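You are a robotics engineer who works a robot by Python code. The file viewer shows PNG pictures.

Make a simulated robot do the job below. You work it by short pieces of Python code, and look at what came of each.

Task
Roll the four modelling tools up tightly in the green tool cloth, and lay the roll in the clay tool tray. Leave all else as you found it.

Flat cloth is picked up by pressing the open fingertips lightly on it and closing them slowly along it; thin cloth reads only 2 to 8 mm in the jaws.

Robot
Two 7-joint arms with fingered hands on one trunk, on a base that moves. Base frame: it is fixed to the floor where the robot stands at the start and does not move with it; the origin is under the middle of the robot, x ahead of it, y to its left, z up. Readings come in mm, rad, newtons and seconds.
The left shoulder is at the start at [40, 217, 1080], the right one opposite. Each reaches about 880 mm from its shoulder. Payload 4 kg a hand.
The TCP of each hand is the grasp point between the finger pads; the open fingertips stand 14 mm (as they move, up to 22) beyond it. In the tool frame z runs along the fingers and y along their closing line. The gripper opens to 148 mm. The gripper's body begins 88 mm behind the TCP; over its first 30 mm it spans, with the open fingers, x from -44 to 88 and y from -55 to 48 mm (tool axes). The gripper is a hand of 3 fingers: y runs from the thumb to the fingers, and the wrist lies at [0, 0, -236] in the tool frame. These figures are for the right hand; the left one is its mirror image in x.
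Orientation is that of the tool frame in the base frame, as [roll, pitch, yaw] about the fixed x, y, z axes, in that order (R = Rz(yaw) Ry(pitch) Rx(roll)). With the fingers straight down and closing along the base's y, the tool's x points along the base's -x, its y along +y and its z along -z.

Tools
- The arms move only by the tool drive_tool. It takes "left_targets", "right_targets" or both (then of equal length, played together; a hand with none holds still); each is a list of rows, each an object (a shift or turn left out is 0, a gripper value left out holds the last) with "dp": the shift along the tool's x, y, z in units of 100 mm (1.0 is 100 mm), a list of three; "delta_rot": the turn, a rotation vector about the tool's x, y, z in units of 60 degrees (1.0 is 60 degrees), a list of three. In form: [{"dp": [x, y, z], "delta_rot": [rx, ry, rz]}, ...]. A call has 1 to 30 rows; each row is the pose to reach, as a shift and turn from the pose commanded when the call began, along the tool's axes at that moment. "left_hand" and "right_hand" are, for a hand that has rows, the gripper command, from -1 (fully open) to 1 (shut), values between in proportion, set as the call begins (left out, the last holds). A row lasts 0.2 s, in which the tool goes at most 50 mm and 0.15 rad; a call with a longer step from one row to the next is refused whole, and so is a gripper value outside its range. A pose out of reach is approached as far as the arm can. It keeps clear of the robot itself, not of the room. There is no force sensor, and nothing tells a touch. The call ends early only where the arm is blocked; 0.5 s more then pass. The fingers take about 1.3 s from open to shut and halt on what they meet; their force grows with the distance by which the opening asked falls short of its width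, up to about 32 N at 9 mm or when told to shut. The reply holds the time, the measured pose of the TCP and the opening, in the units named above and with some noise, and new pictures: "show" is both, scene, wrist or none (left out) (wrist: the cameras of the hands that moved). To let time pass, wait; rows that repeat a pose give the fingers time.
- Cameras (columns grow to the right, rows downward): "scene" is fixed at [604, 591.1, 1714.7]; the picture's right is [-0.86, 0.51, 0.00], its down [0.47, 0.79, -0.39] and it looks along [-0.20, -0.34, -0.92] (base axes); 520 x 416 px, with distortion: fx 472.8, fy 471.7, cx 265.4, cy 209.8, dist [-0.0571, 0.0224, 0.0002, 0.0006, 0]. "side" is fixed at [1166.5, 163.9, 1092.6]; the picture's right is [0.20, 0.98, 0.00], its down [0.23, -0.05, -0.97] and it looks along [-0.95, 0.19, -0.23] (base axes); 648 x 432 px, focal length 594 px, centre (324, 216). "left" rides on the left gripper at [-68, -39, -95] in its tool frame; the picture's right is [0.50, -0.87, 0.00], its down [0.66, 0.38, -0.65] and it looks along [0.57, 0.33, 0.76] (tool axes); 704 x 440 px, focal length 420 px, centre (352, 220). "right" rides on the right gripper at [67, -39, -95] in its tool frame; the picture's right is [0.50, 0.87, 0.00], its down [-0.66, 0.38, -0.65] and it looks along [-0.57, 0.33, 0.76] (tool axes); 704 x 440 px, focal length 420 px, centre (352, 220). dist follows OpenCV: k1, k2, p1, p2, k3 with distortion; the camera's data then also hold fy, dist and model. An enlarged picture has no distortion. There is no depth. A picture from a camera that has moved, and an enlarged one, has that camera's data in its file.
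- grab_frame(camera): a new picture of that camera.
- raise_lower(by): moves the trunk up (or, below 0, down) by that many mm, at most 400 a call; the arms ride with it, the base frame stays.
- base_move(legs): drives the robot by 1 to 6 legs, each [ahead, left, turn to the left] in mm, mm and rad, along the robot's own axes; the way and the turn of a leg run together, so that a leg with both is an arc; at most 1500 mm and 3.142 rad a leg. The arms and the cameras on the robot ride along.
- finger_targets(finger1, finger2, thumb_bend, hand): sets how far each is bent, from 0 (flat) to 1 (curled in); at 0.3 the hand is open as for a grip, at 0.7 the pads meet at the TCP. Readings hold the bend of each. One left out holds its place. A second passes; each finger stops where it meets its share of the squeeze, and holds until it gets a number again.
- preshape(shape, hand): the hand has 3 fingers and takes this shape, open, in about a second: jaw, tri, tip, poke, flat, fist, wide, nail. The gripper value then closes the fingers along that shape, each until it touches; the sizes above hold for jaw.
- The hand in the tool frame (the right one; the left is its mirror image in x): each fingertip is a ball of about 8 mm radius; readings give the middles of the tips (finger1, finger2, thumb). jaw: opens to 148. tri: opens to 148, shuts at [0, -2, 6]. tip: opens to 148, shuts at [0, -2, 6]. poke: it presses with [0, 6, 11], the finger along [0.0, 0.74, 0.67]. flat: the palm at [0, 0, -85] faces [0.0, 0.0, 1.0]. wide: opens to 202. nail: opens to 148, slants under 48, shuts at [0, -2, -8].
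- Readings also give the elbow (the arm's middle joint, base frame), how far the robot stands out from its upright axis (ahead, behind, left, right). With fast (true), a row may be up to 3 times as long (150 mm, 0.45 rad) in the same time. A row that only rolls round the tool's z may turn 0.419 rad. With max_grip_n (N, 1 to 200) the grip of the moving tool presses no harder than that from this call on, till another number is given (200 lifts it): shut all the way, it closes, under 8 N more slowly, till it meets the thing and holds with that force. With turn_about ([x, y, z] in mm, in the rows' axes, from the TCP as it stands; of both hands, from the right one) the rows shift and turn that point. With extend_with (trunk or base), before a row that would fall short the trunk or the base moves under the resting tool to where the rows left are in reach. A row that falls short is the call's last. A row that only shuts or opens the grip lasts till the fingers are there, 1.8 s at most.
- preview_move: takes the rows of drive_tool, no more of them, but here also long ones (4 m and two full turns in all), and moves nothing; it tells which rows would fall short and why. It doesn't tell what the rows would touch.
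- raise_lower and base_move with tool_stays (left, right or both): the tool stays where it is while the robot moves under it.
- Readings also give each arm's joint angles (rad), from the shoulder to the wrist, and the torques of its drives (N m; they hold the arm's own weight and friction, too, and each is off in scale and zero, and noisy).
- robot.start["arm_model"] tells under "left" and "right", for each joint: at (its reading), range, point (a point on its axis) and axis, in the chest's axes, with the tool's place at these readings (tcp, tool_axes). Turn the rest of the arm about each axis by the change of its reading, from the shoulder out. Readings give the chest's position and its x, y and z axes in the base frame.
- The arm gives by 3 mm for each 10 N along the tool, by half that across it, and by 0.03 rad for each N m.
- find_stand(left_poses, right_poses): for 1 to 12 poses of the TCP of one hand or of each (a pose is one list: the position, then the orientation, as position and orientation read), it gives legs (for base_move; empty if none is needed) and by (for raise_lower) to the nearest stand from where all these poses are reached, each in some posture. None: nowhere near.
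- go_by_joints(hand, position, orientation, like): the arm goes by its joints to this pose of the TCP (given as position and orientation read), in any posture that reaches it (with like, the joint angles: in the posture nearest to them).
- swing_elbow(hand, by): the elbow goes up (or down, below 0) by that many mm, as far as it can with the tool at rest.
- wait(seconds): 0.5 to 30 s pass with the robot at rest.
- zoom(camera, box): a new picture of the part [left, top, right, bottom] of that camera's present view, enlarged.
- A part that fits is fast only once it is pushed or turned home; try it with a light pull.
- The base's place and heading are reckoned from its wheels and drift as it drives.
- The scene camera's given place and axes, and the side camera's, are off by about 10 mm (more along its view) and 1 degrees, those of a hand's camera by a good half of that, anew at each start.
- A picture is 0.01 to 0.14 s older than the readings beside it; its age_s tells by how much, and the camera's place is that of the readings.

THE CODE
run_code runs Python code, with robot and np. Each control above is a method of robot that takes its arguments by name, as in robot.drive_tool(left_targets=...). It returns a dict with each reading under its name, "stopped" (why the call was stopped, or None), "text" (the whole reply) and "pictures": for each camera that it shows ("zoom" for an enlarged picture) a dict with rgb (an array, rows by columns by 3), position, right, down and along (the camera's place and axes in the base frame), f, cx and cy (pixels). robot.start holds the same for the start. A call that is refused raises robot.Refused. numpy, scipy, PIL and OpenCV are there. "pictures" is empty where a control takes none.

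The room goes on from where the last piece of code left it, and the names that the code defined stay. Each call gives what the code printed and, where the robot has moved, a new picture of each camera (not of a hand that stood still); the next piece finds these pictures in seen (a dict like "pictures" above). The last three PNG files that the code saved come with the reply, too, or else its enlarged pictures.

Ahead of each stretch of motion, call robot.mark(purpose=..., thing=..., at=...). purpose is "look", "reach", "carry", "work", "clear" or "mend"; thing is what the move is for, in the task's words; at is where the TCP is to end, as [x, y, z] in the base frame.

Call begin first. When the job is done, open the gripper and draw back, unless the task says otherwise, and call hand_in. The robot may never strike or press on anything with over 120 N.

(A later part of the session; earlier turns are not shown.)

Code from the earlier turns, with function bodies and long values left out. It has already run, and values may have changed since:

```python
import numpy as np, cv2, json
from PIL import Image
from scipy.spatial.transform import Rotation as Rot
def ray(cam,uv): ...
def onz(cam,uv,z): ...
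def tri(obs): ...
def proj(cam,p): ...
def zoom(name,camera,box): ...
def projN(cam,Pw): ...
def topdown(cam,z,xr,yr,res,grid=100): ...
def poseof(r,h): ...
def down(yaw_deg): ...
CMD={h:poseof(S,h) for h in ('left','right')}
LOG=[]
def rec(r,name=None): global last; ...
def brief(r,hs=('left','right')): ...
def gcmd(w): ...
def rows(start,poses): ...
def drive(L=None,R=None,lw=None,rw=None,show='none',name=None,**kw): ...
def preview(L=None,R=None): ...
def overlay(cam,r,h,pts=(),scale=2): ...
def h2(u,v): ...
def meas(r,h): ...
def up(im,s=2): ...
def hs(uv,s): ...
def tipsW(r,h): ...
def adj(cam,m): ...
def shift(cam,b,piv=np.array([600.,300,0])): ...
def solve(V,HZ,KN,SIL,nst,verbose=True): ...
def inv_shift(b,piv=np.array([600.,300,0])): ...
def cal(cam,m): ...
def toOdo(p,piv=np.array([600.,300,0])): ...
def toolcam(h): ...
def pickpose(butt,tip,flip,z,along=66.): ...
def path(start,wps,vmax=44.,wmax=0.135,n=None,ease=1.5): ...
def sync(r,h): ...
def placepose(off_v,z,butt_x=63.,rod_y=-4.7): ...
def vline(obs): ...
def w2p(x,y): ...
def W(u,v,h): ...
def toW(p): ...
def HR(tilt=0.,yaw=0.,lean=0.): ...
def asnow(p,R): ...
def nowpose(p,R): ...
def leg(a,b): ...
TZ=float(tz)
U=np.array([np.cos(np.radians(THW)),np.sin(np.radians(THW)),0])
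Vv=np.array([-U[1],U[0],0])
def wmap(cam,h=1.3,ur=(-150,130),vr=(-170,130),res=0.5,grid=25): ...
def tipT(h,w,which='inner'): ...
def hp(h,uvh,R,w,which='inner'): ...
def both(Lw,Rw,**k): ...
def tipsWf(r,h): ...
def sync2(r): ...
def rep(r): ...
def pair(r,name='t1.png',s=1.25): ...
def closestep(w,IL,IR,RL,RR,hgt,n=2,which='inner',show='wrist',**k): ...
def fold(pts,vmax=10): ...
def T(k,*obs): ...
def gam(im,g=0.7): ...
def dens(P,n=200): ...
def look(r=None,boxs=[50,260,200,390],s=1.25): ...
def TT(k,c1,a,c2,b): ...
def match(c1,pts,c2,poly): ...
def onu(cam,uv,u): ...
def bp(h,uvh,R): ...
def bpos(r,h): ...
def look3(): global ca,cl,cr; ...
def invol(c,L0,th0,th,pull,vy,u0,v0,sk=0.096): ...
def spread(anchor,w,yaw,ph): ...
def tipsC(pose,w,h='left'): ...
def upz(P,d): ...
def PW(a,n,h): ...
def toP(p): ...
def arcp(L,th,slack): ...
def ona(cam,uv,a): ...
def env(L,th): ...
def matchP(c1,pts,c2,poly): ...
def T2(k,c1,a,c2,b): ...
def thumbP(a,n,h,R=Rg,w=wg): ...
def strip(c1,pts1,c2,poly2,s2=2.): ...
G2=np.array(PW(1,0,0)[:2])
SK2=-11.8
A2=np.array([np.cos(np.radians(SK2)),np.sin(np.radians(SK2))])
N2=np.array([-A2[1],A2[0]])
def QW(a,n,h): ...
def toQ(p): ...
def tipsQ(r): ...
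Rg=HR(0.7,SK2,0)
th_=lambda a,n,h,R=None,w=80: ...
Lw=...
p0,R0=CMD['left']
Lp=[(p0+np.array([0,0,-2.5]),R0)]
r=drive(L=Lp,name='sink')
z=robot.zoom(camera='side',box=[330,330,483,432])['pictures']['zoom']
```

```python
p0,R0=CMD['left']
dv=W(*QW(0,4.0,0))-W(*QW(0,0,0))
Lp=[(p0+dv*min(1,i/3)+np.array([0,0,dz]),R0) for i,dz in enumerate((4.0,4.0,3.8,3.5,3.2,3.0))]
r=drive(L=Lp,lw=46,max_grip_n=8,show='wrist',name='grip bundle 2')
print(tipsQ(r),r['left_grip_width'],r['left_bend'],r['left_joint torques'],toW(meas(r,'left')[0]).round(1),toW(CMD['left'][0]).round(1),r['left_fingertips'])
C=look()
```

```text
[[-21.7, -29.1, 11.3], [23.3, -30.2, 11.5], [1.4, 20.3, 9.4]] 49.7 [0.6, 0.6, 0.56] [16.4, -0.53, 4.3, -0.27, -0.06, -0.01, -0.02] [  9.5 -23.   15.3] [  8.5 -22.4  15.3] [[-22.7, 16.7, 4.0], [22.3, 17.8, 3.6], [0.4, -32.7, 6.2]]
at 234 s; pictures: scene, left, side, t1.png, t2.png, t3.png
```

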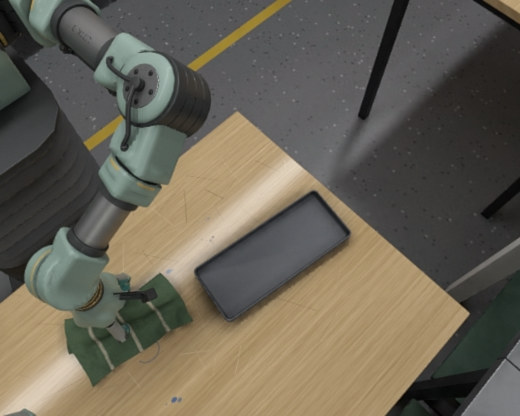

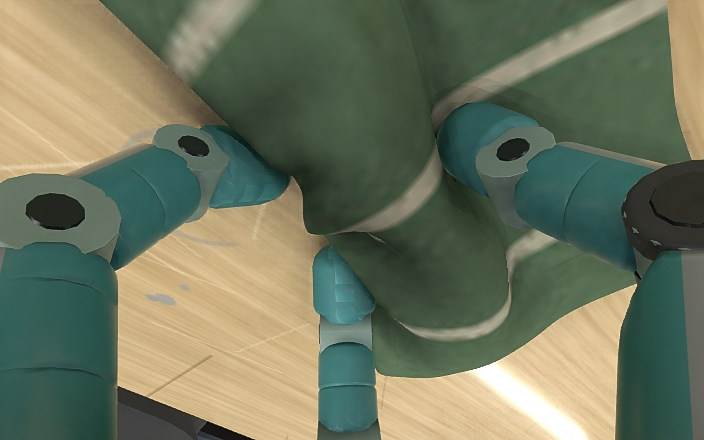

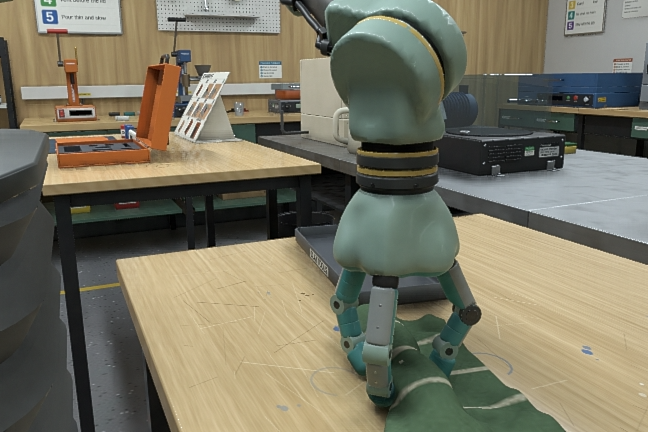

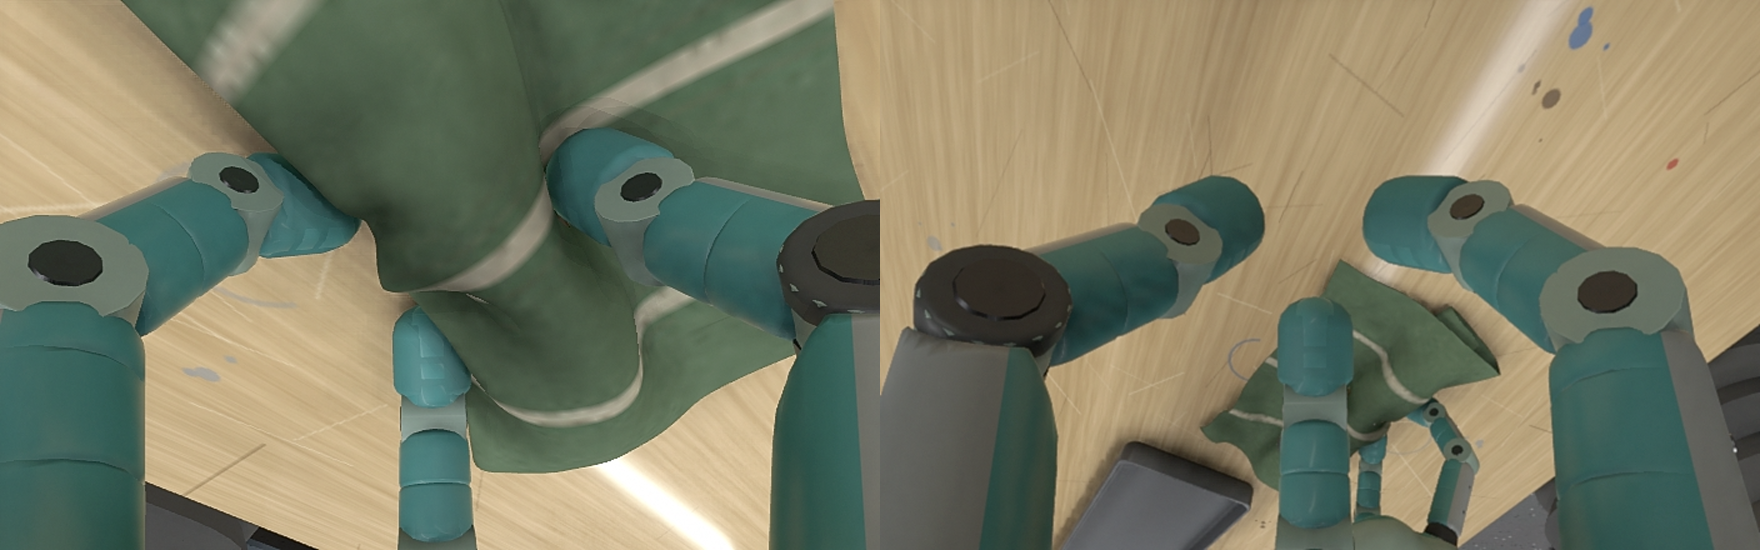

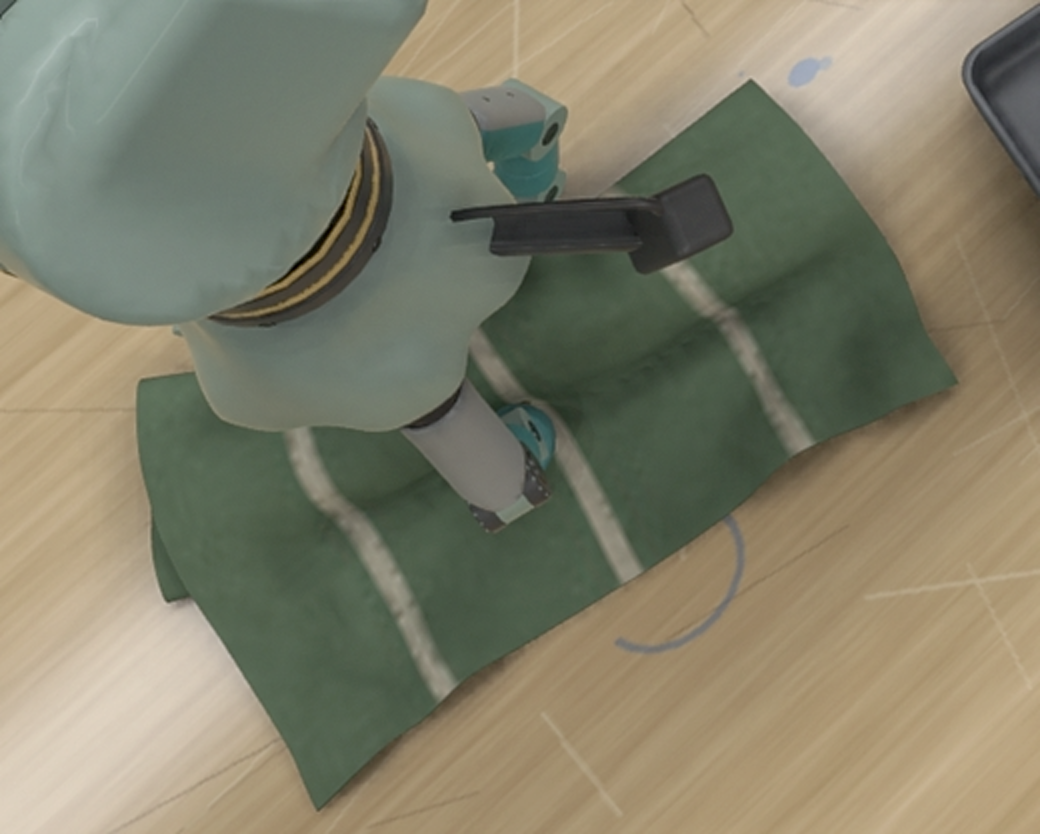

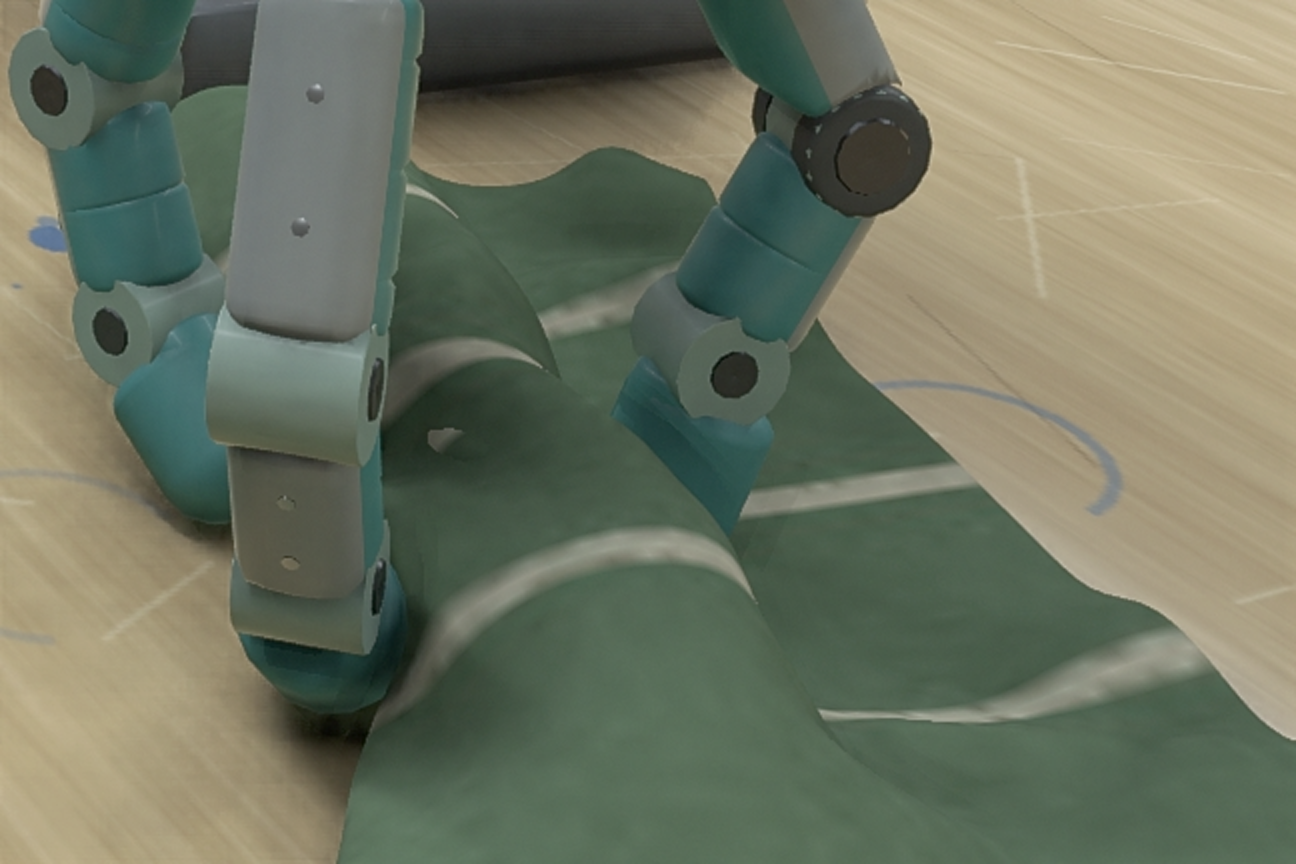

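```python
p0,R0=CMD['left']
tT=np.array(r['left_fingertips'][2]); pT=p0+R0.apply(tT)
ax=W(*QW(1,0,0))-W(*QW(0,0,0))
R1=Rot.from_rotvec(ax*np.radians(2.8))*R0; p1=pT-R1.apply(tT)
print([toQ(toW(p1+R1.apply(t))).round(1).tolist() for t in r['left_fingertips']])
Lp=[(p1,R1),(p1,R1)]+[(p1+np.array([0,0,dz]),R1) for dz in (3,9,14,16)]
robot.mark(purpose='carry',thing='roll of tools in the green tool cloth',at=[float(x) for x in W(-277,100,20)])
r=drive(L=Lp,max_grip_n=5,show='wrist',name='test lift 2')
print(tipsQ(r),r['left_grip_width'],r['left_bend'],r['left_joint torques'],r['left_fingertips'])
im0=r['pictures']['left']['rgb']
z=robot.zoom(camera='side',box=[300,290,510,432])['pictures']['zoom']; Image.fromarray(up(gam(z['rgb'],.8),2)).save('t3.png')
im1=robot.grab_frame(camera='left')['pictures']['left']['rgb']
Image.fromarray(np.hstack([up(gam(im0,.85),1.25),up(gam(im1,.85),1.25)])).save('t1.png')
```

```text
[[-22.7, -28.7, 8.8], [22.3, -29.9, 9.0], [0.4, 20.7, 9.5]]
[[-26.8, -28.1, 22.9], [25.0, -28.0, 23.1], [-1.1, 14.6, 26.6]] 42.6 [0.58, 0.59, 0.59] [17.67, 0.67, 5.04, -0.74, -0.12, 0.08, -0.01] [[-26.1, 14.6, 6.5], [25.7, 14.5, 6.3], [-0.4, -28.2, 5.1]]
at 236 s; pictures: scene, left, side, t3.png, t1.png
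```

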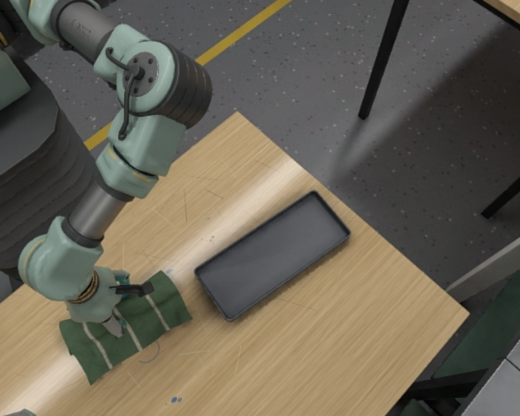

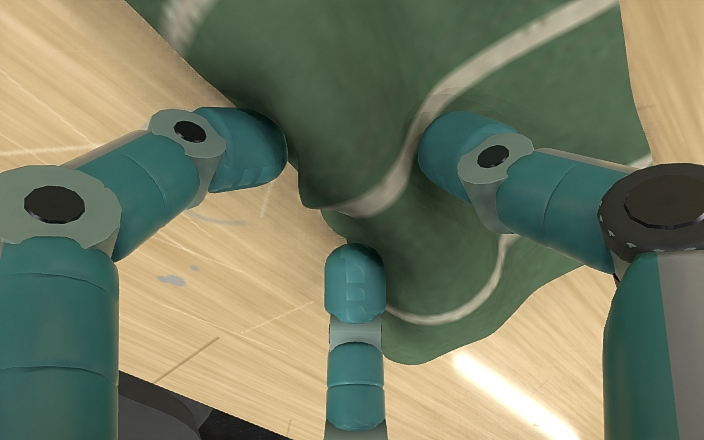

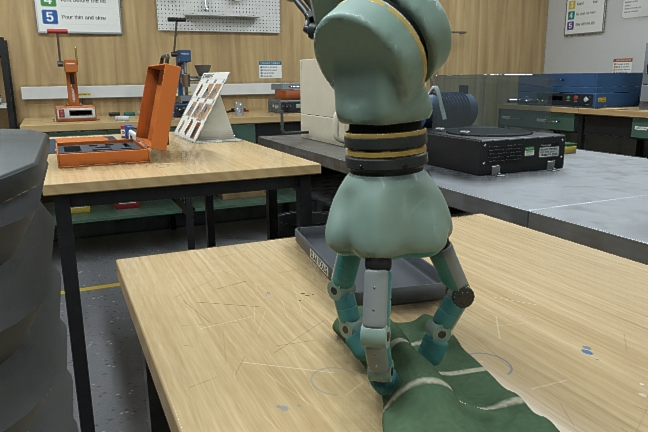

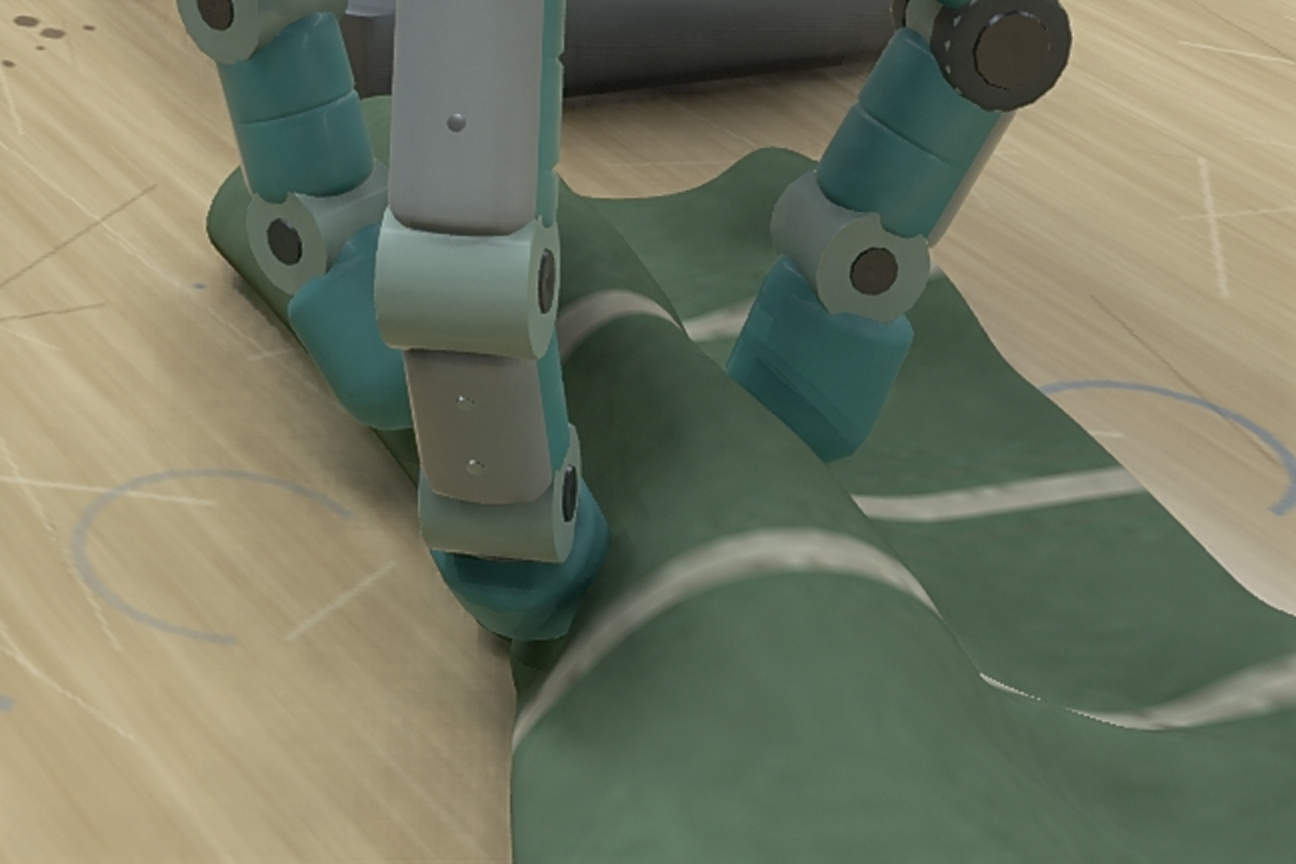

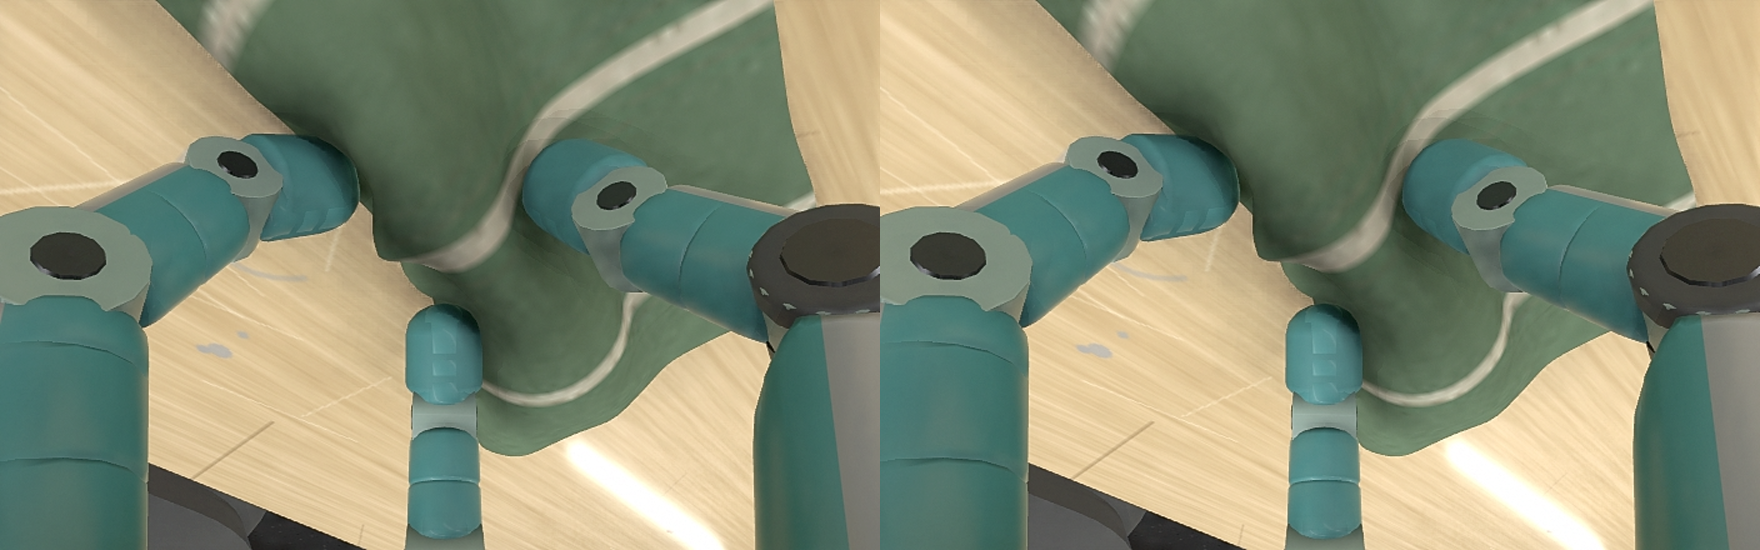

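```python
def dirW(sk): return np.cos(np.radians(sk))*U+np.sin(np.radians(sk))*Vv
def OR_(hand,sk,tilt=0.,lean=0.):
    """thumb and inner finger face each other across the roll (axis at skew sk); the outer finger is outboard"""
    ax=dirW(sk); nx=dirW(sk+90)
    return Rot.from_rotvec(nx*np.radians(lean))*Rot.from_rotvec(ax*np.radians(tilt))*HR(0,sk+(-30 if hand=='left' else 30),0)
def pairT(hand,w): return (tipT(hand,w,'thumb')+tipT(hand,w,'inner'))/2
def op(hand,uvh,R,w): return W(*uvh)-R.apply(pairT(hand,w)),R
RL=OR_('left',SK2); RR=OR_('right',SK2)
for h,R,a,w in (('left',RL,-68,72),('right',RR,86,84)):
    p,R=op(h,QW(a,-4,20),R,w); print(h,[toQ(toW(p+R.apply(tipT(h,w,k)))).round(1).tolist() for k in ('thumb','inner','outer')])
TC=np.array([-277.,100.]); SKT=-8.4
AT=np.array([np.cos(np.radians(SKT)),np.sin(np.radians(SKT))]); NT=np.array([-AT[1],AT[0]])
def TW(a,n,h): q=TC+a*AT+n*NT; return (q[0],q[1],h)
def toT(p): q=np.array(p[:2])-TC; return np.array([q@AT,q@NT,p[2]])
for tl in (0,8,15):
    Ls_=[op('left',QW(-68,-4,45),RL,72),op('left',QW(-80,-4,20),RL,8),op('left',TW(-78,-70,90),OR_('left',SKT,tl/2),8),op('left',TW(-78,20,25),OR_('left',SKT,tl),8)]
    Rs_=[op('right',QW(86,-4,45),RR,84),op('right',QW(86,-4,11),RR,8),op('right',TW(88,-70,80),OR_('right',SKT,tl/2),8),op('right',TW(88,20,16),OR_('right',SKT,tl),8)]
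    print('tilt',tl); pv=preview(L=Ls_,R=Rs_)
```

```text
left [[-68.0, 34.1, 20.0], [-68.0, -42.1, 20.0], [-134.0, -4.0, 20.0]]
right [[86.0, 39.3, 20.0], [86.0, -47.3, 20.0], [161.0, -4.0, 20.0]]
tilt 0
right hand would fall short: row 4 (row 4: joint 2 at its end (1 is at the shoulder); short by 84.0 mm and 0.0 rad; no clear posture reaches the last pose from here; it does with the base 71.0 mm ahead and 71.0 to the left and the trunk moved by -150.0; with extend_with the robot looks for a place from which the rows are in reach)
left fingertips at the last pose, as now bent (base frame): [[319.0, 389.0, 873.0], [365.0, 367.0, 873.0], [361.0, 416.0, 873.0]]
right fingertips at the last pose, as now bent (base frame): [[548.0, 405.0, 864.0], [517.0, 384.0, 864.0], [514.0, 422.0, 864.0]]
tilt 8
right hand would fall short: row 4 (row 4: joint 2 at its end (1 is at the shoulder); short by 58.0 mm and 0.035 rad; no clear posture reaches the last pose from here; it does with the base 0.0 mm ahead and 100.0 to the left and the trunk moved by -150.0; with extend_with the robot looks for a place from which the rows are in reach)
left fingertips at the last pose, as now bent (base frame): [[319.0, 389.0, 873.0], [365.0, 367.0, 870.0], [361.0, 416.0, 876.0]]
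right fingertips at the last pose, as now bent (base frame): [[548.0, 405.0, 864.0], [517.0, 384.0, 862.0], [514.0, 422.0, 867.0]]
tilt 15
right hand would fall short: row 4 (row 4: joint 2 at its end (1 is at the shoulder); short by 28.0 mm and 0.035 rad; no clear posture reaches the last pose from here; it does with the base 0.0 mm ahead and 100.0 to the left and the trunk moved by -150.0; with extend_with the robot looks for a place from which the rows are in reach)
left fingertips at the last pose, as now bent (base frame): [[319.0, 389.0, 873.0], [365.0, 368.0, 867.0], [361.0, 415.0, 879.0]]
right fingertips at the last pose, as now bent (base frame): [[548.0, 405.0, 864.0], [517.0, 385.0, 859.0], [514.0, 422.0, 869.0]]
at 236 s; pictures: scene, side
```

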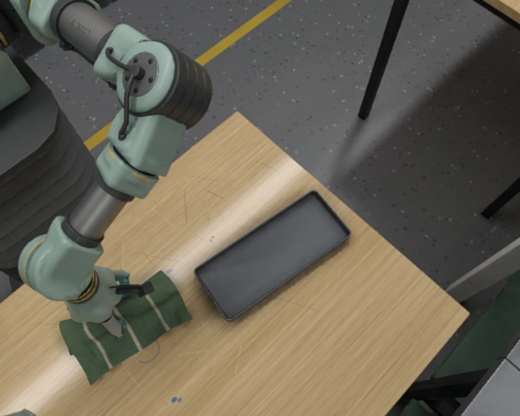

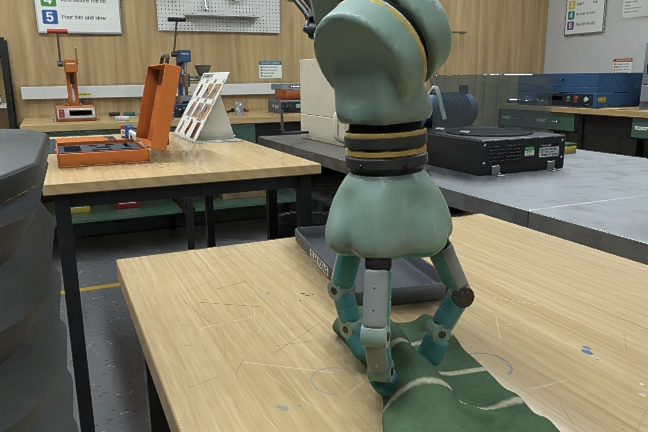

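```python
import io,contextlib
def pvq(**k):
    with contextlib.redirect_stdout(io.StringIO()): pv=preview(**k)
    return pv['text'].split('\n')[0][:170]
for tl,ln,aa in ((10,10,98),(10,15,98),(10,20,98),(15,10,98),(15,15,98),(5,20,98),(0,25,98),(15,15,88)):
    Ls_=[op('left',QW(-68,-4,45),RL,72),op('left',QW(-80,-4,20),RL,8),op('left',TW(aa-166,-70,90),OR_('left',SKT,tl/2),8),op('left',TW(aa-166,-10,45),OR_('left',SKT,tl),8),op('left',TW(aa-166,20,25),OR_('left',SKT,tl),8)]
    Rs_=[op('right',QW(86,-4,45),RR,84),op('right',QW(86,-4,11),RR,8),op('right',TW(aa,-70,80),OR_('right',SKT,tl/2,ln*.7),8),op('right',TW(aa,-10,36),OR_('right',SKT,tl,ln),8),op('right',TW(aa,20,16),OR_('right',SKT,tl,ln),8)]
    print(tl,ln,aa,pvq(L=Ls_,R=Rs_))
sc_=cal(seen['scene'],'scene')
print('table edge',[toW(onz(sc_,q,TZ)).round(0).tolist() for q in ((0,299),(120,205),(237,112))])
print(r['stands out'],r['right_joint angles'],r['trunk travel left (down, up)'])
print([ (j['range']) for j in robot.start['arm_model']['right']['joints']] if 'joints' in robot.start['arm_model']['right'] else robot.start['arm_model']['right'])
```

```text
10 10 98 every row is in reach
10 15 98 every row is in reach
10 20 98 every row is in reach
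15 10 98 every row is in reach
15 15 98 every row is in reach
5 20 98 every row is in reach
0 25 98 every row is in reach
15 15 88 every row is in reach
table edge [[154.0, -196.0, 0.0], [-128.0, -192.0, 0.0], [-451.0, -192.0, 0.0]]
[631.0, 276.0, 308.0, 475.0] [1.405, 0.581, -1.107, 1.55, 2.246, -2.396, -1.234] [-350.0, 156.0]
{'at': [2.10504, 0.02182, -1.58354, 1.3357, 2.7948, -2.07991, 0.47613], 'range': [[-1.15192, 2.96706], [-0.40143, 2.56563], [-2.56563, 2.56563], [0.03491, 2.51327], [-2.86234, 2.86234], [-2.86234, 2.86234], [-3.00197, 3.00197]], 'point': [[35.7, -149.0, 0.6], [35.7, -219.2, 0.4], [129.7, -221.7, 56.6], [350.0, -197.5, 187.7], [394.9, -119.3, 213.5], [437.3, 63.3, 236.5], [437.7, 63.6, 181.5]], 'axis': [[0.0, -1.0, -0.0024], [0.5126, 0.0021, -0.8587], [0.8584, -0.0231, 0.5124], [-0.5123, 0.0107, 0.8588], [0.2246, 0.9668, 0.122], [0.7735, 0.3997, -0.4919], [0.0081, 0.005, -1.0]], 'slides': [False, False, False, False, False, False, False], 'tcp': [439.2, 64.5, 0.8], 'tool_axes': [[-1.0, -0.0003, -0.0081], [-0.0004, 1.0, 0.005], [0.0081, 0.005, -1.0]]}
at 236 s; pictures: scene, side
```

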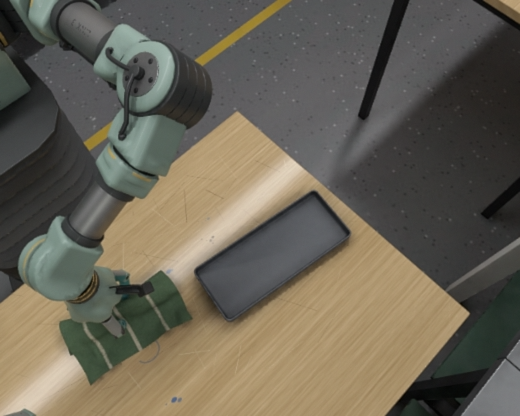

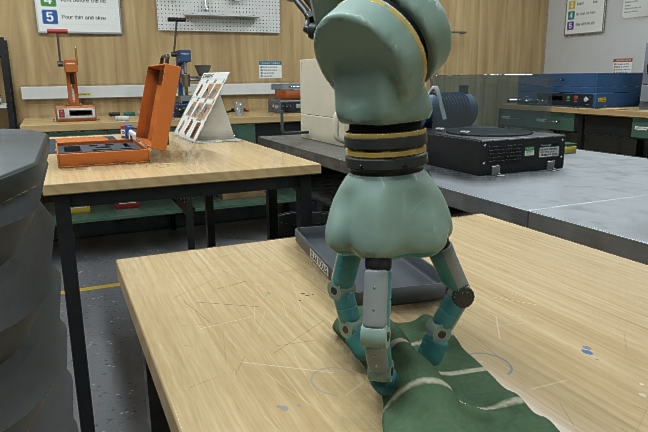

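```python
rl=[e[1] for e in LOG if e[0]=='lift bundle'][0]
c_=cal(rl['pictures']['left'],'left')
for nm,q in (('butt',(462,322)),('stripe near',(452,314)),('end of cloth',(500,330))):
    print(nm,[toP(toW(onz(c_,q,TZ+hh))).round(1).tolist() for hh in (40,44,48,52)])
Image.fromarray(up(gam(rl['pictures']['left']['rgb'],.85),2)).save('t1.png')
```

```text
butt [[74.2, 8.4, 40.0], [68.5, 9.9, 44.0], [62.8, 11.3, 48.0], [57.1, 12.8, 52.0]]
stripe near [[67.7, 7.1, 40.0], [62.3, 8.6, 44.0], [56.9, 10.1, 48.0], [51.5, 11.6, 52.0]]
end of cloth [[86.5, 19.0, 40.0], [80.2, 20.0, 44.0], [74.0, 21.0, 48.0], [67.8, 22.0, 52.0]]
at 236 s; pictures: t1.png
```

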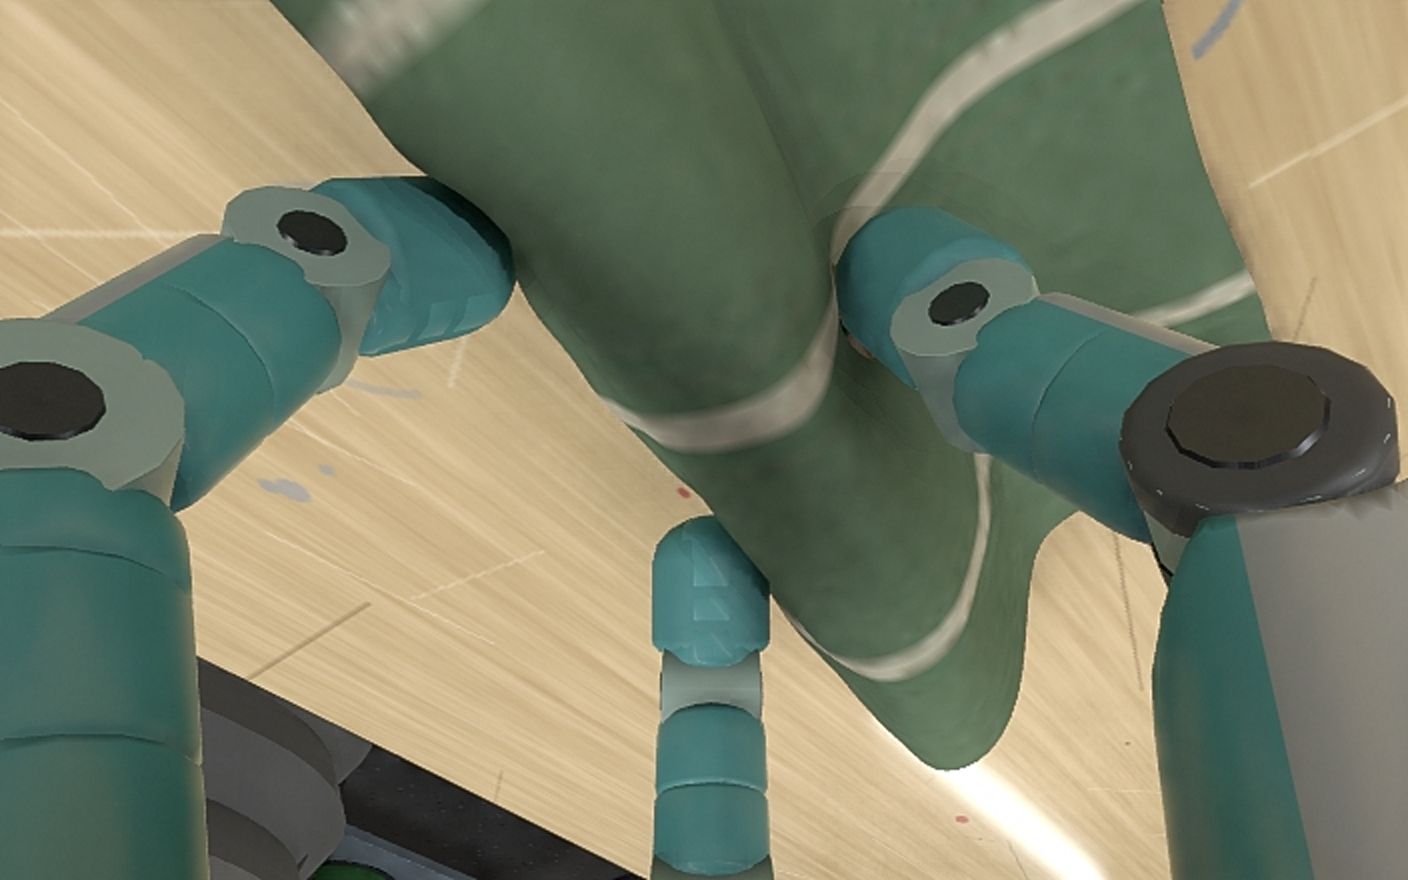

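```python
p0,R0=CMD['left']
Lw=[(p0+np.array([0,0,3.]),R0,5.),(p0+np.array([0,0,24.])+dirW(SK2)*-6,Rot.from_rotvec([0,0,np.radians(-4)])*R0,14.),op('left',QW(-68,-6,50),RL,72)]
Rw=[op('right',QW(150,40,95),OR_('right',SK2-14,2),84),op('right',QW(88,-8,48),RR,84)]
mv=both(Lw,Rw,vmax=30.,wmax=0.12)
print(len(mv['L']),pvq(**mv))
for a,b in zip(mv['L'],mv['R']): print(toQ(toW(a[0])).round(1),toQ(toW(b[0])).round(1))
```

```text
9 every row is in reach
[  0.  -12.3  31.1] [179.  131.4 147.2]
[ -0.5 -12.3  38.5] [178.6 107.3 138.9]
[ -3.1 -12.3  49.4] [177.8  81.6 128.4]
[-11.1 -12.2  54.3] [176.4  56.8 116. ]
[-23.7 -11.5  55.1] [174.2  33.6 100.9]
[-40.1 -10.3  55.6] [161.8  15.2  84.9]
[-60.3  -8.6  55.9] [141.4   2.7  70.9]
[-82.   -6.7  56. ] [120.7  -5.6  58.6]
[-90.  -6.  56.] [113.  -8.  54.]
at 236 s; pictures: scene, side
```

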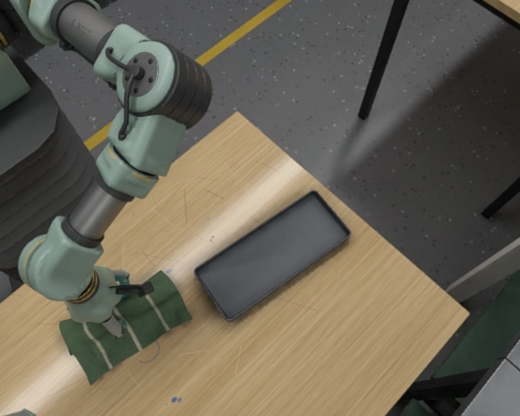

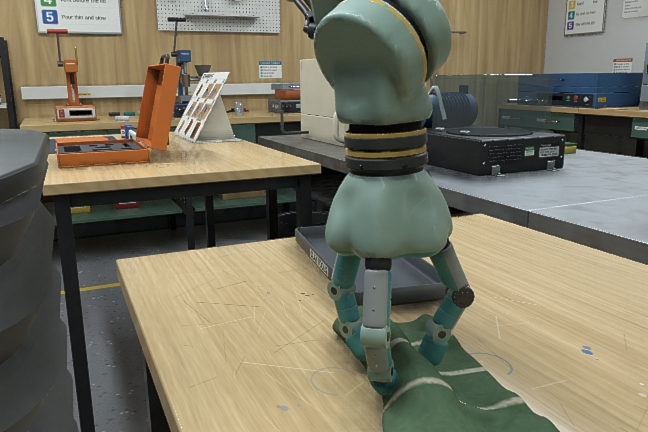

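```python
robot.mark(purpose='mend',thing='ends of the green tool cloth roll',at=[float(x) for x in op('left',QW(-68,-6,20),RL,72)[0]])
r=drive(lw=72,rw=84,max_grip_n=12,show='wrist',name='over ends',**mv)
def tipsQ2(r): return {h:[toQ(t).round(1).tolist() for t in tipsWf(r,h)] for h in ('left','right')}
print(tipsQ2(r))
C=look(r)
```

```text
{'left': [[-132.9, -9.0, 49.9], [-67.9, -45.9, 49.5], [-69.9, 28.8, 49.6]], 'right': [[162.3, -8.3, 44.8], [87.4, -51.0, 45.0], [87.7, 35.9, 45.1]]}
at 239 s; pictures: scene, right, left, side, t1.png, t2.png, t3.png
```

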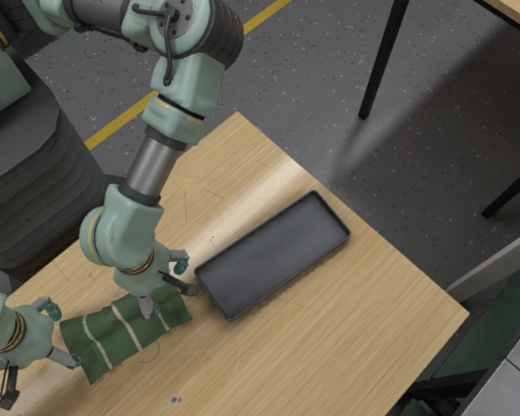

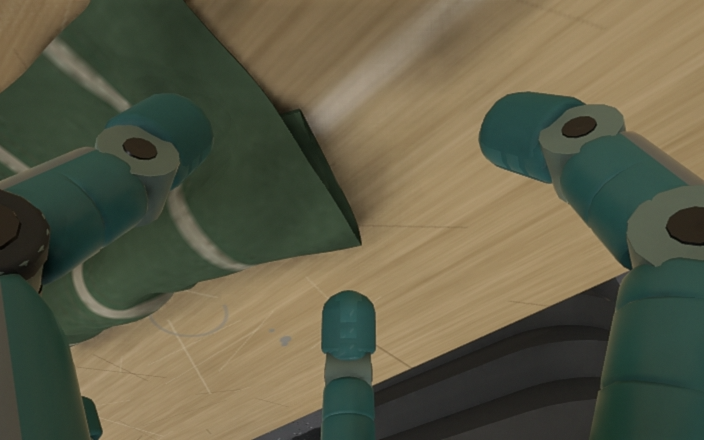

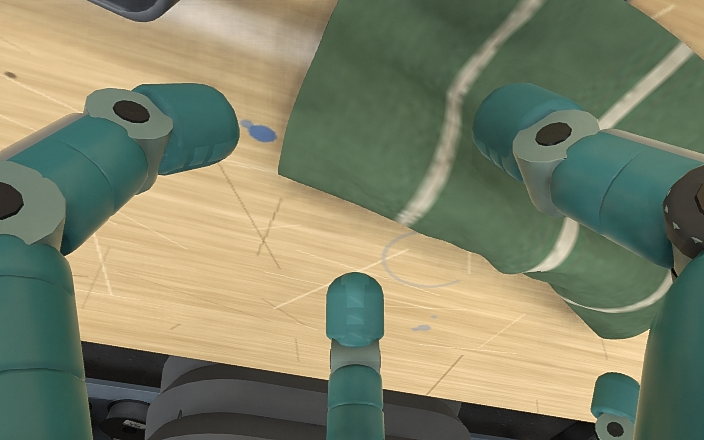

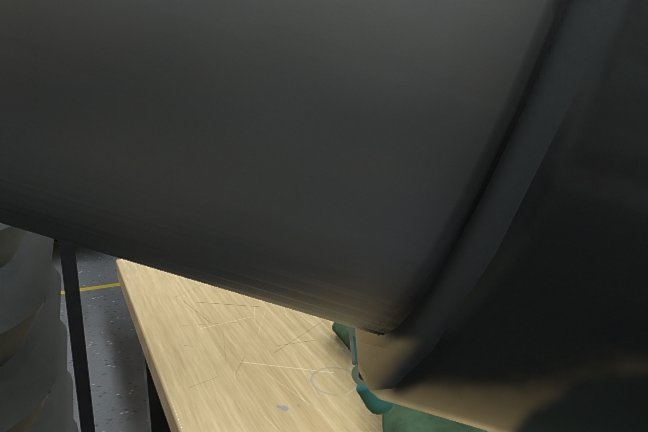

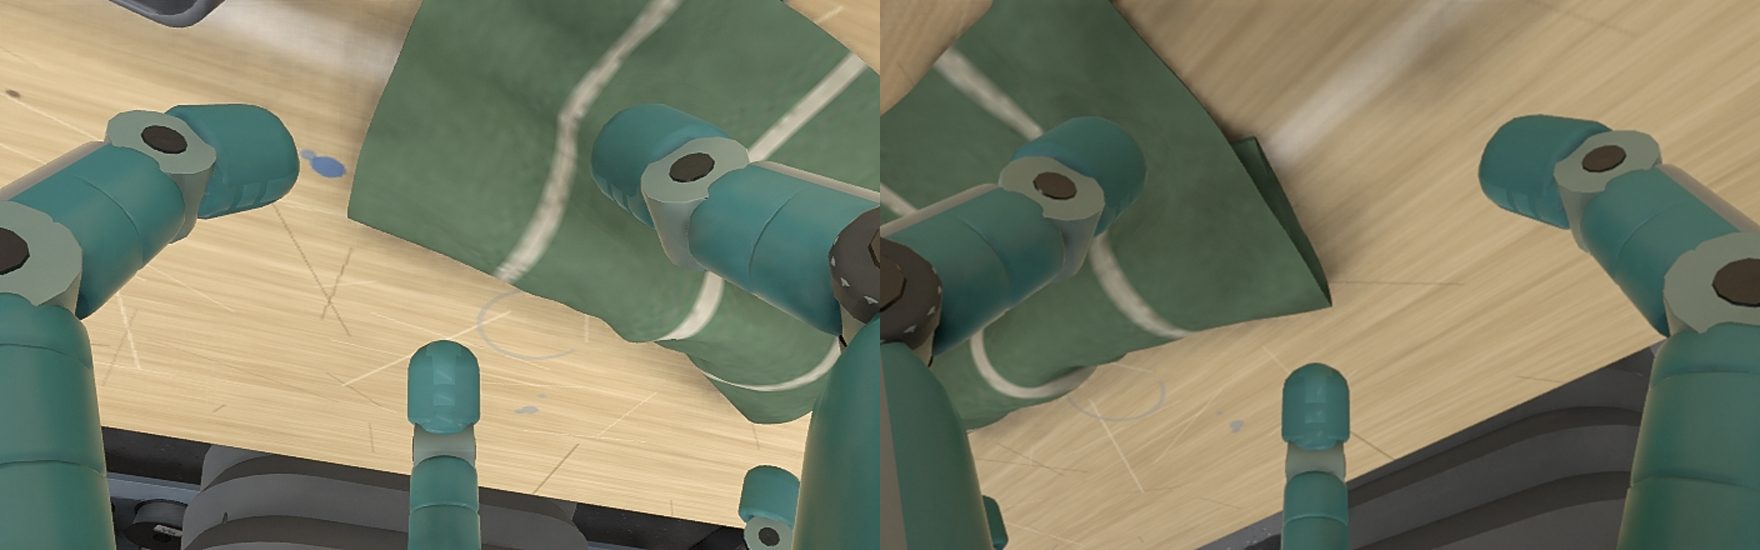

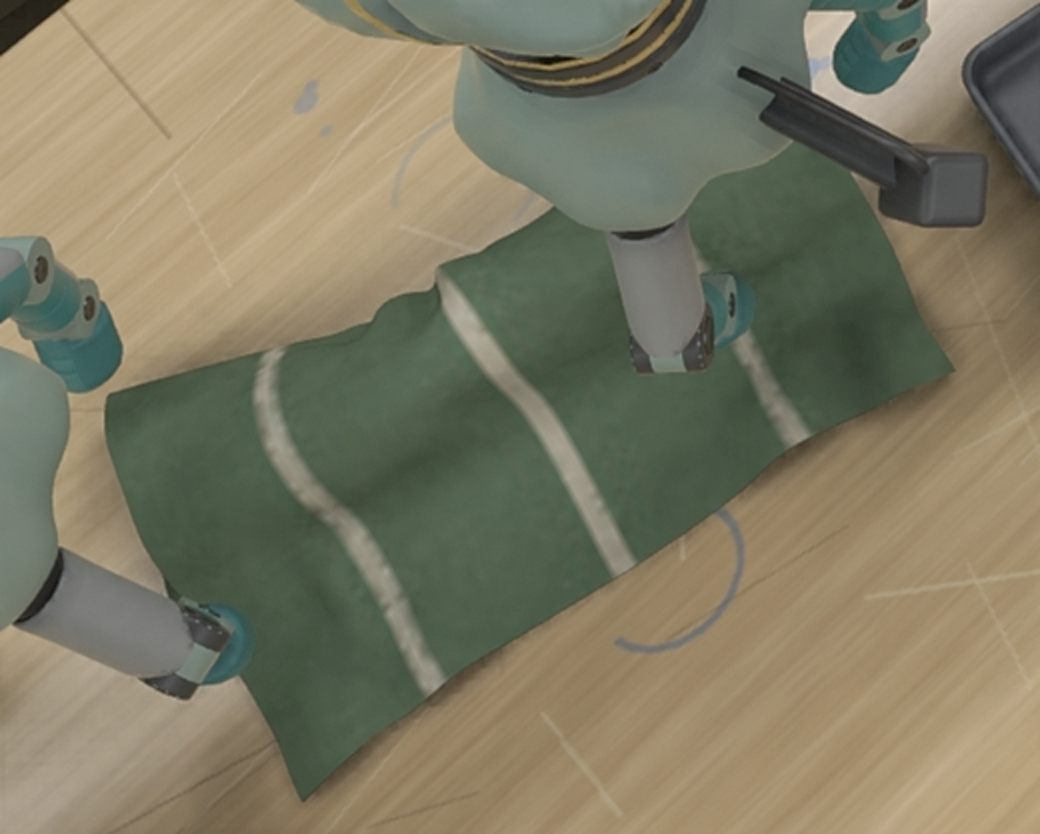

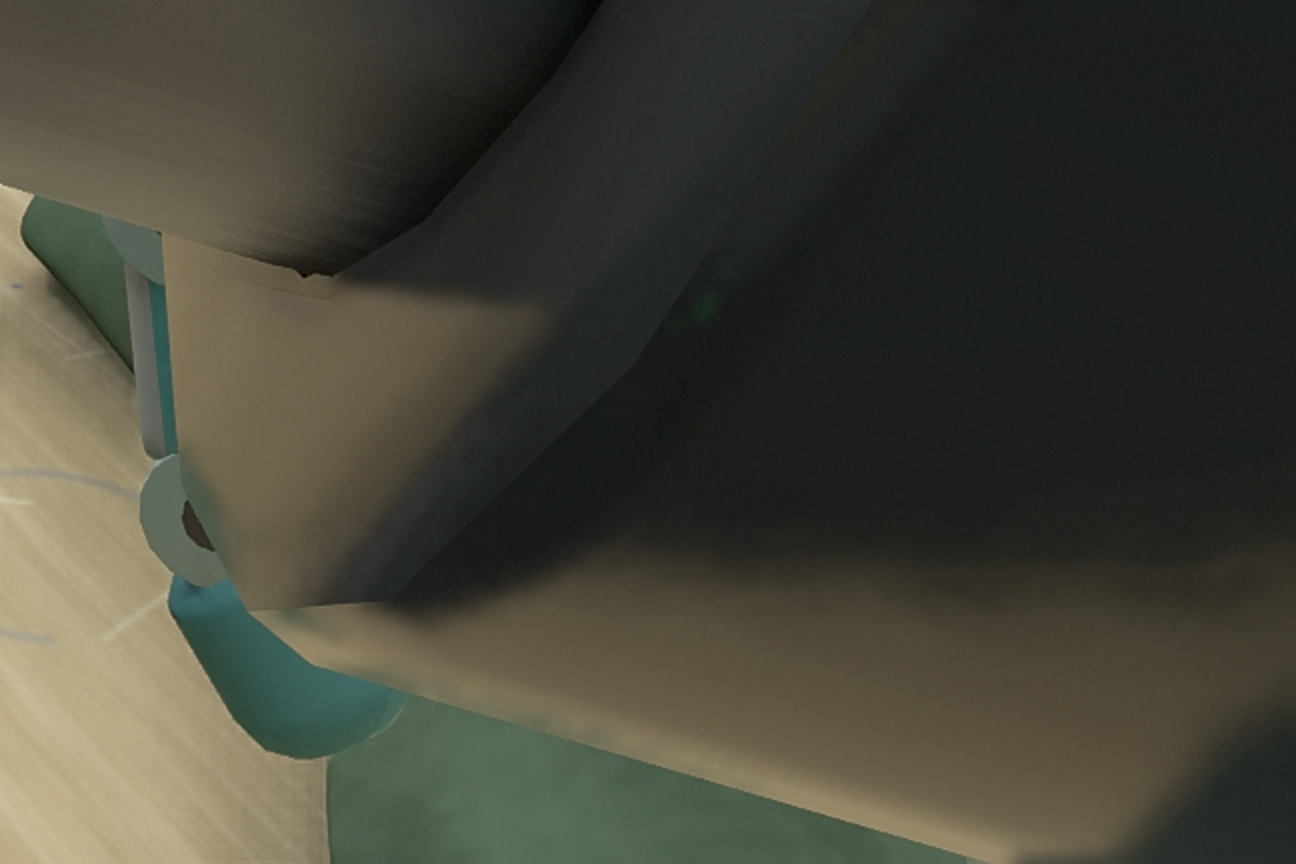

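```python
def TQ(k,c1,a,c2,b):
    p,e=tri([(c1,np.array(a,float)),(c2,np.array(b,float))]); print(k,toQ(toW(p)).round(1),np.round(e,1)); return toQ(toW(p))
def oq(cam,uv,h): return toQ(toW(onz(cam,uv,TZ+h))).round(1).tolist()
S_=C['scene']
TQ('front right corner',C['right'],(361,244),S_,h2(107,396))
TQ('R stripe front',C['right'],(243,268),S_,h2(273,350))
TQ('mid stripe front',C['left'],(540,269),S_,h2(445,275))
TQ('mid stripe front',C['right'],(165,298),S_,h2(445,275))
print('front left corner',[oq(C['left'],(279,173),h) for h in (8,12,16)])
print('L stripe front',[oq(C['left'],(405,222),h) for h in (8,12,16)])
print('left edge',[[oq(C['left'],q,h) for h in (10,25)] for q in ((287,130),(305,75),(323,35),(338,0))])
print('right rear loop',[oq(C['right'],(300,110),h) for h in (5,8,12)])
print('right outer edge',[[oq(C['right'],q,h) for h in (8,20)] for q in ((330,195),(281,116),(240,62),(186,0))])
for k,q,hh in (('hem left',(955,370),3),('hem mid',(624,570),2),('hem Lstripe',(797,440),5),('hem Rstripe',(433,688),5),('hem right',(303,800),2)):
    print(k,oq(S_,h2(*q),hh))
def stripQ(c1,pts1,c2,poly2,s2=2.):
    D=dens(np.array(poly2,float),500); out=[]
    for q in pts1:
        best=None
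        for a_ in D:
            p,e=tri([(c1,np.array(q,float)),(c2,(np.array(a_)-(s2-1)/2)/s2)]); s=np.sum(np.abs(e))
            if best is None or s<best[0]: best=(s,toQ(toW(p)))
        out.append(best[1].round(1).tolist()+[round(float(best[0]),1)])
    print(out); return out
print('right stripe: left cam + right cam')
stripQ(C['left'],[(565,299),(590,308),(620,309),(650,299),(668,280)],C['right'],[(243,268),(215,257),(190,235),(178,205),(125,103),(50,48)],1.)
print('mid stripe')
stripQ(C['left'],[(540,269),(556,255),(568,232),(605,120),(645,85),(688,48)],C['right'],[(165,298),(140,312),(115,314),(90,302),(78,280),(80,265),(25,170),(0,152)],1.)
```

```text
front right corner [ 94.6 -48.8  12.9] [0.2 0.2]
R stripe front [ 47.2 -31.8  19.4] [1.3 1.3]
mid stripe front [ -4.3 -17.4  33.3] [4.1 4.1]
mid stripe front [ -1.8 -29.4  14.9] [1.4 1.4]
front left corner [[-106.7, -39.6, 8.0], [-107.3, -36.9, 12.0], [-108.0, -34.1, 16.0]]
L stripe front [[-49.3, -36.1, 8.0], [-51.6, -33.4, 12.0], [-54.0, -30.7, 16.0]]
left edge [[[-112.0, -19.7, 10.0], [-113.9, -11.3, 25.0]], [[-115.2, 1.5, 10.0], [-116.7, 7.5, 25.0]], [[-115.8, 15.5, 10.0], [-117.3, 20.0, 25.0]], [[-116.5, 26.4, 10.0], [-118.0, 29.6, 25.0]]]
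right rear loop [[104.7, 12.0, 5.0], [105.7, 13.0, 8.0], [107.2, 14.5, 12.0]]
right outer edge [[[95.1, -23.2, 8.0], [100.3, -15.7, 20.0]], [[98.8, 14.5, 8.0], [103.7, 18.6, 20.0]], [[98.7, 36.2, 8.0], [103.6, 38.4, 20.0]], [[96.9, 58.1, 8.0], [102.0, 58.3, 20.0]]]
hem left [-113.5, 72.1, 3.0]
hem mid [-7.2, 71.0, 2.0]
hem Lstripe [-65.6, 65.8, 5.0]
hem Rstripe [51.3, 71.8, 5.0]
hem right [94.5, 78.7, 2.0]
right stripe: left cam + right cam
[[43.2, -33.8, 14.8, 0.1], [49.1, -27.6, 22.0, 0.0], [51.8, -17.0, 28.6, 0.0], [52.5, -4.3, 31.5, 0.0], [52.7, 5.8, 28.3, 0.0]]
mid stripe
[[-5.2, -12.6, 33.9, 0.0], [-6.3, -3.7, 34.3, 0.0], [-6.4, 4.5, 29.4, 0.0], [-9.9, 38.6, 1.8, 0.1], [-7.9, 54.7, 0.5, 0.0], [-7.6, 62.5, 1.5, 14.9]]
at 239 s; pictures: none, as the robot has not moved
```

```python
RLt=OR_('left',SK2,-1.2); RRt=OR_('right',SK2,-1.2)
def thq(hand,a,n,h,R,w): return hp(hand,QW(a,n,h),R,w,'thumb')
Lw=[thq('left',-68,32.5,34,RLt,72),thq('left',-68,32.5,10.8,RLt,72)+(8.,)]
Rw=[thq('right',81,31,34,RRt,84),thq('right',81,31,12.5,RRt,84)+(8.,)]
mv=both(Lw,Rw,vmax=14.)
robot.mark(purpose='work',thing='tail of the green tool cloth',at=[float(x) for x in mv['L'][-1][0]])
r=drive(show='wrist',name='thumbs on tail',**mv)
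print(tipsQ2(r))
for h in ('left','right'): print(h,toQ(toW(meas(r,h)[0])).round(1),toQ(toW(CMD[h][0])).round(1),r[h+'_joint torques'])
C=look(r)
```

```text
{'left': [[-132.5, -7.6, 10.4], [-67.6, -44.7, 10.8], [-69.5, 30.0, 9.3]], 'right': [[154.4, -13.4, 12.0], [79.6, -56.1, 13.3], [79.9, 30.7, 11.4]]}
left [-90.3  -6.7  16. ] [-90.   -5.5  17.6] [18.02, -0.42, 4.73, -0.79, -0.09, 0.05, -0.02]
right [104.8 -12.8  18.4] [106.  -12.2  19.4] [16.93, 0.87, 5.84, 2.39, 0.08, 0.06, 0.06]
at 241 s; pictures: scene, right, left, side, t1.png, t2.png, t3.png
```

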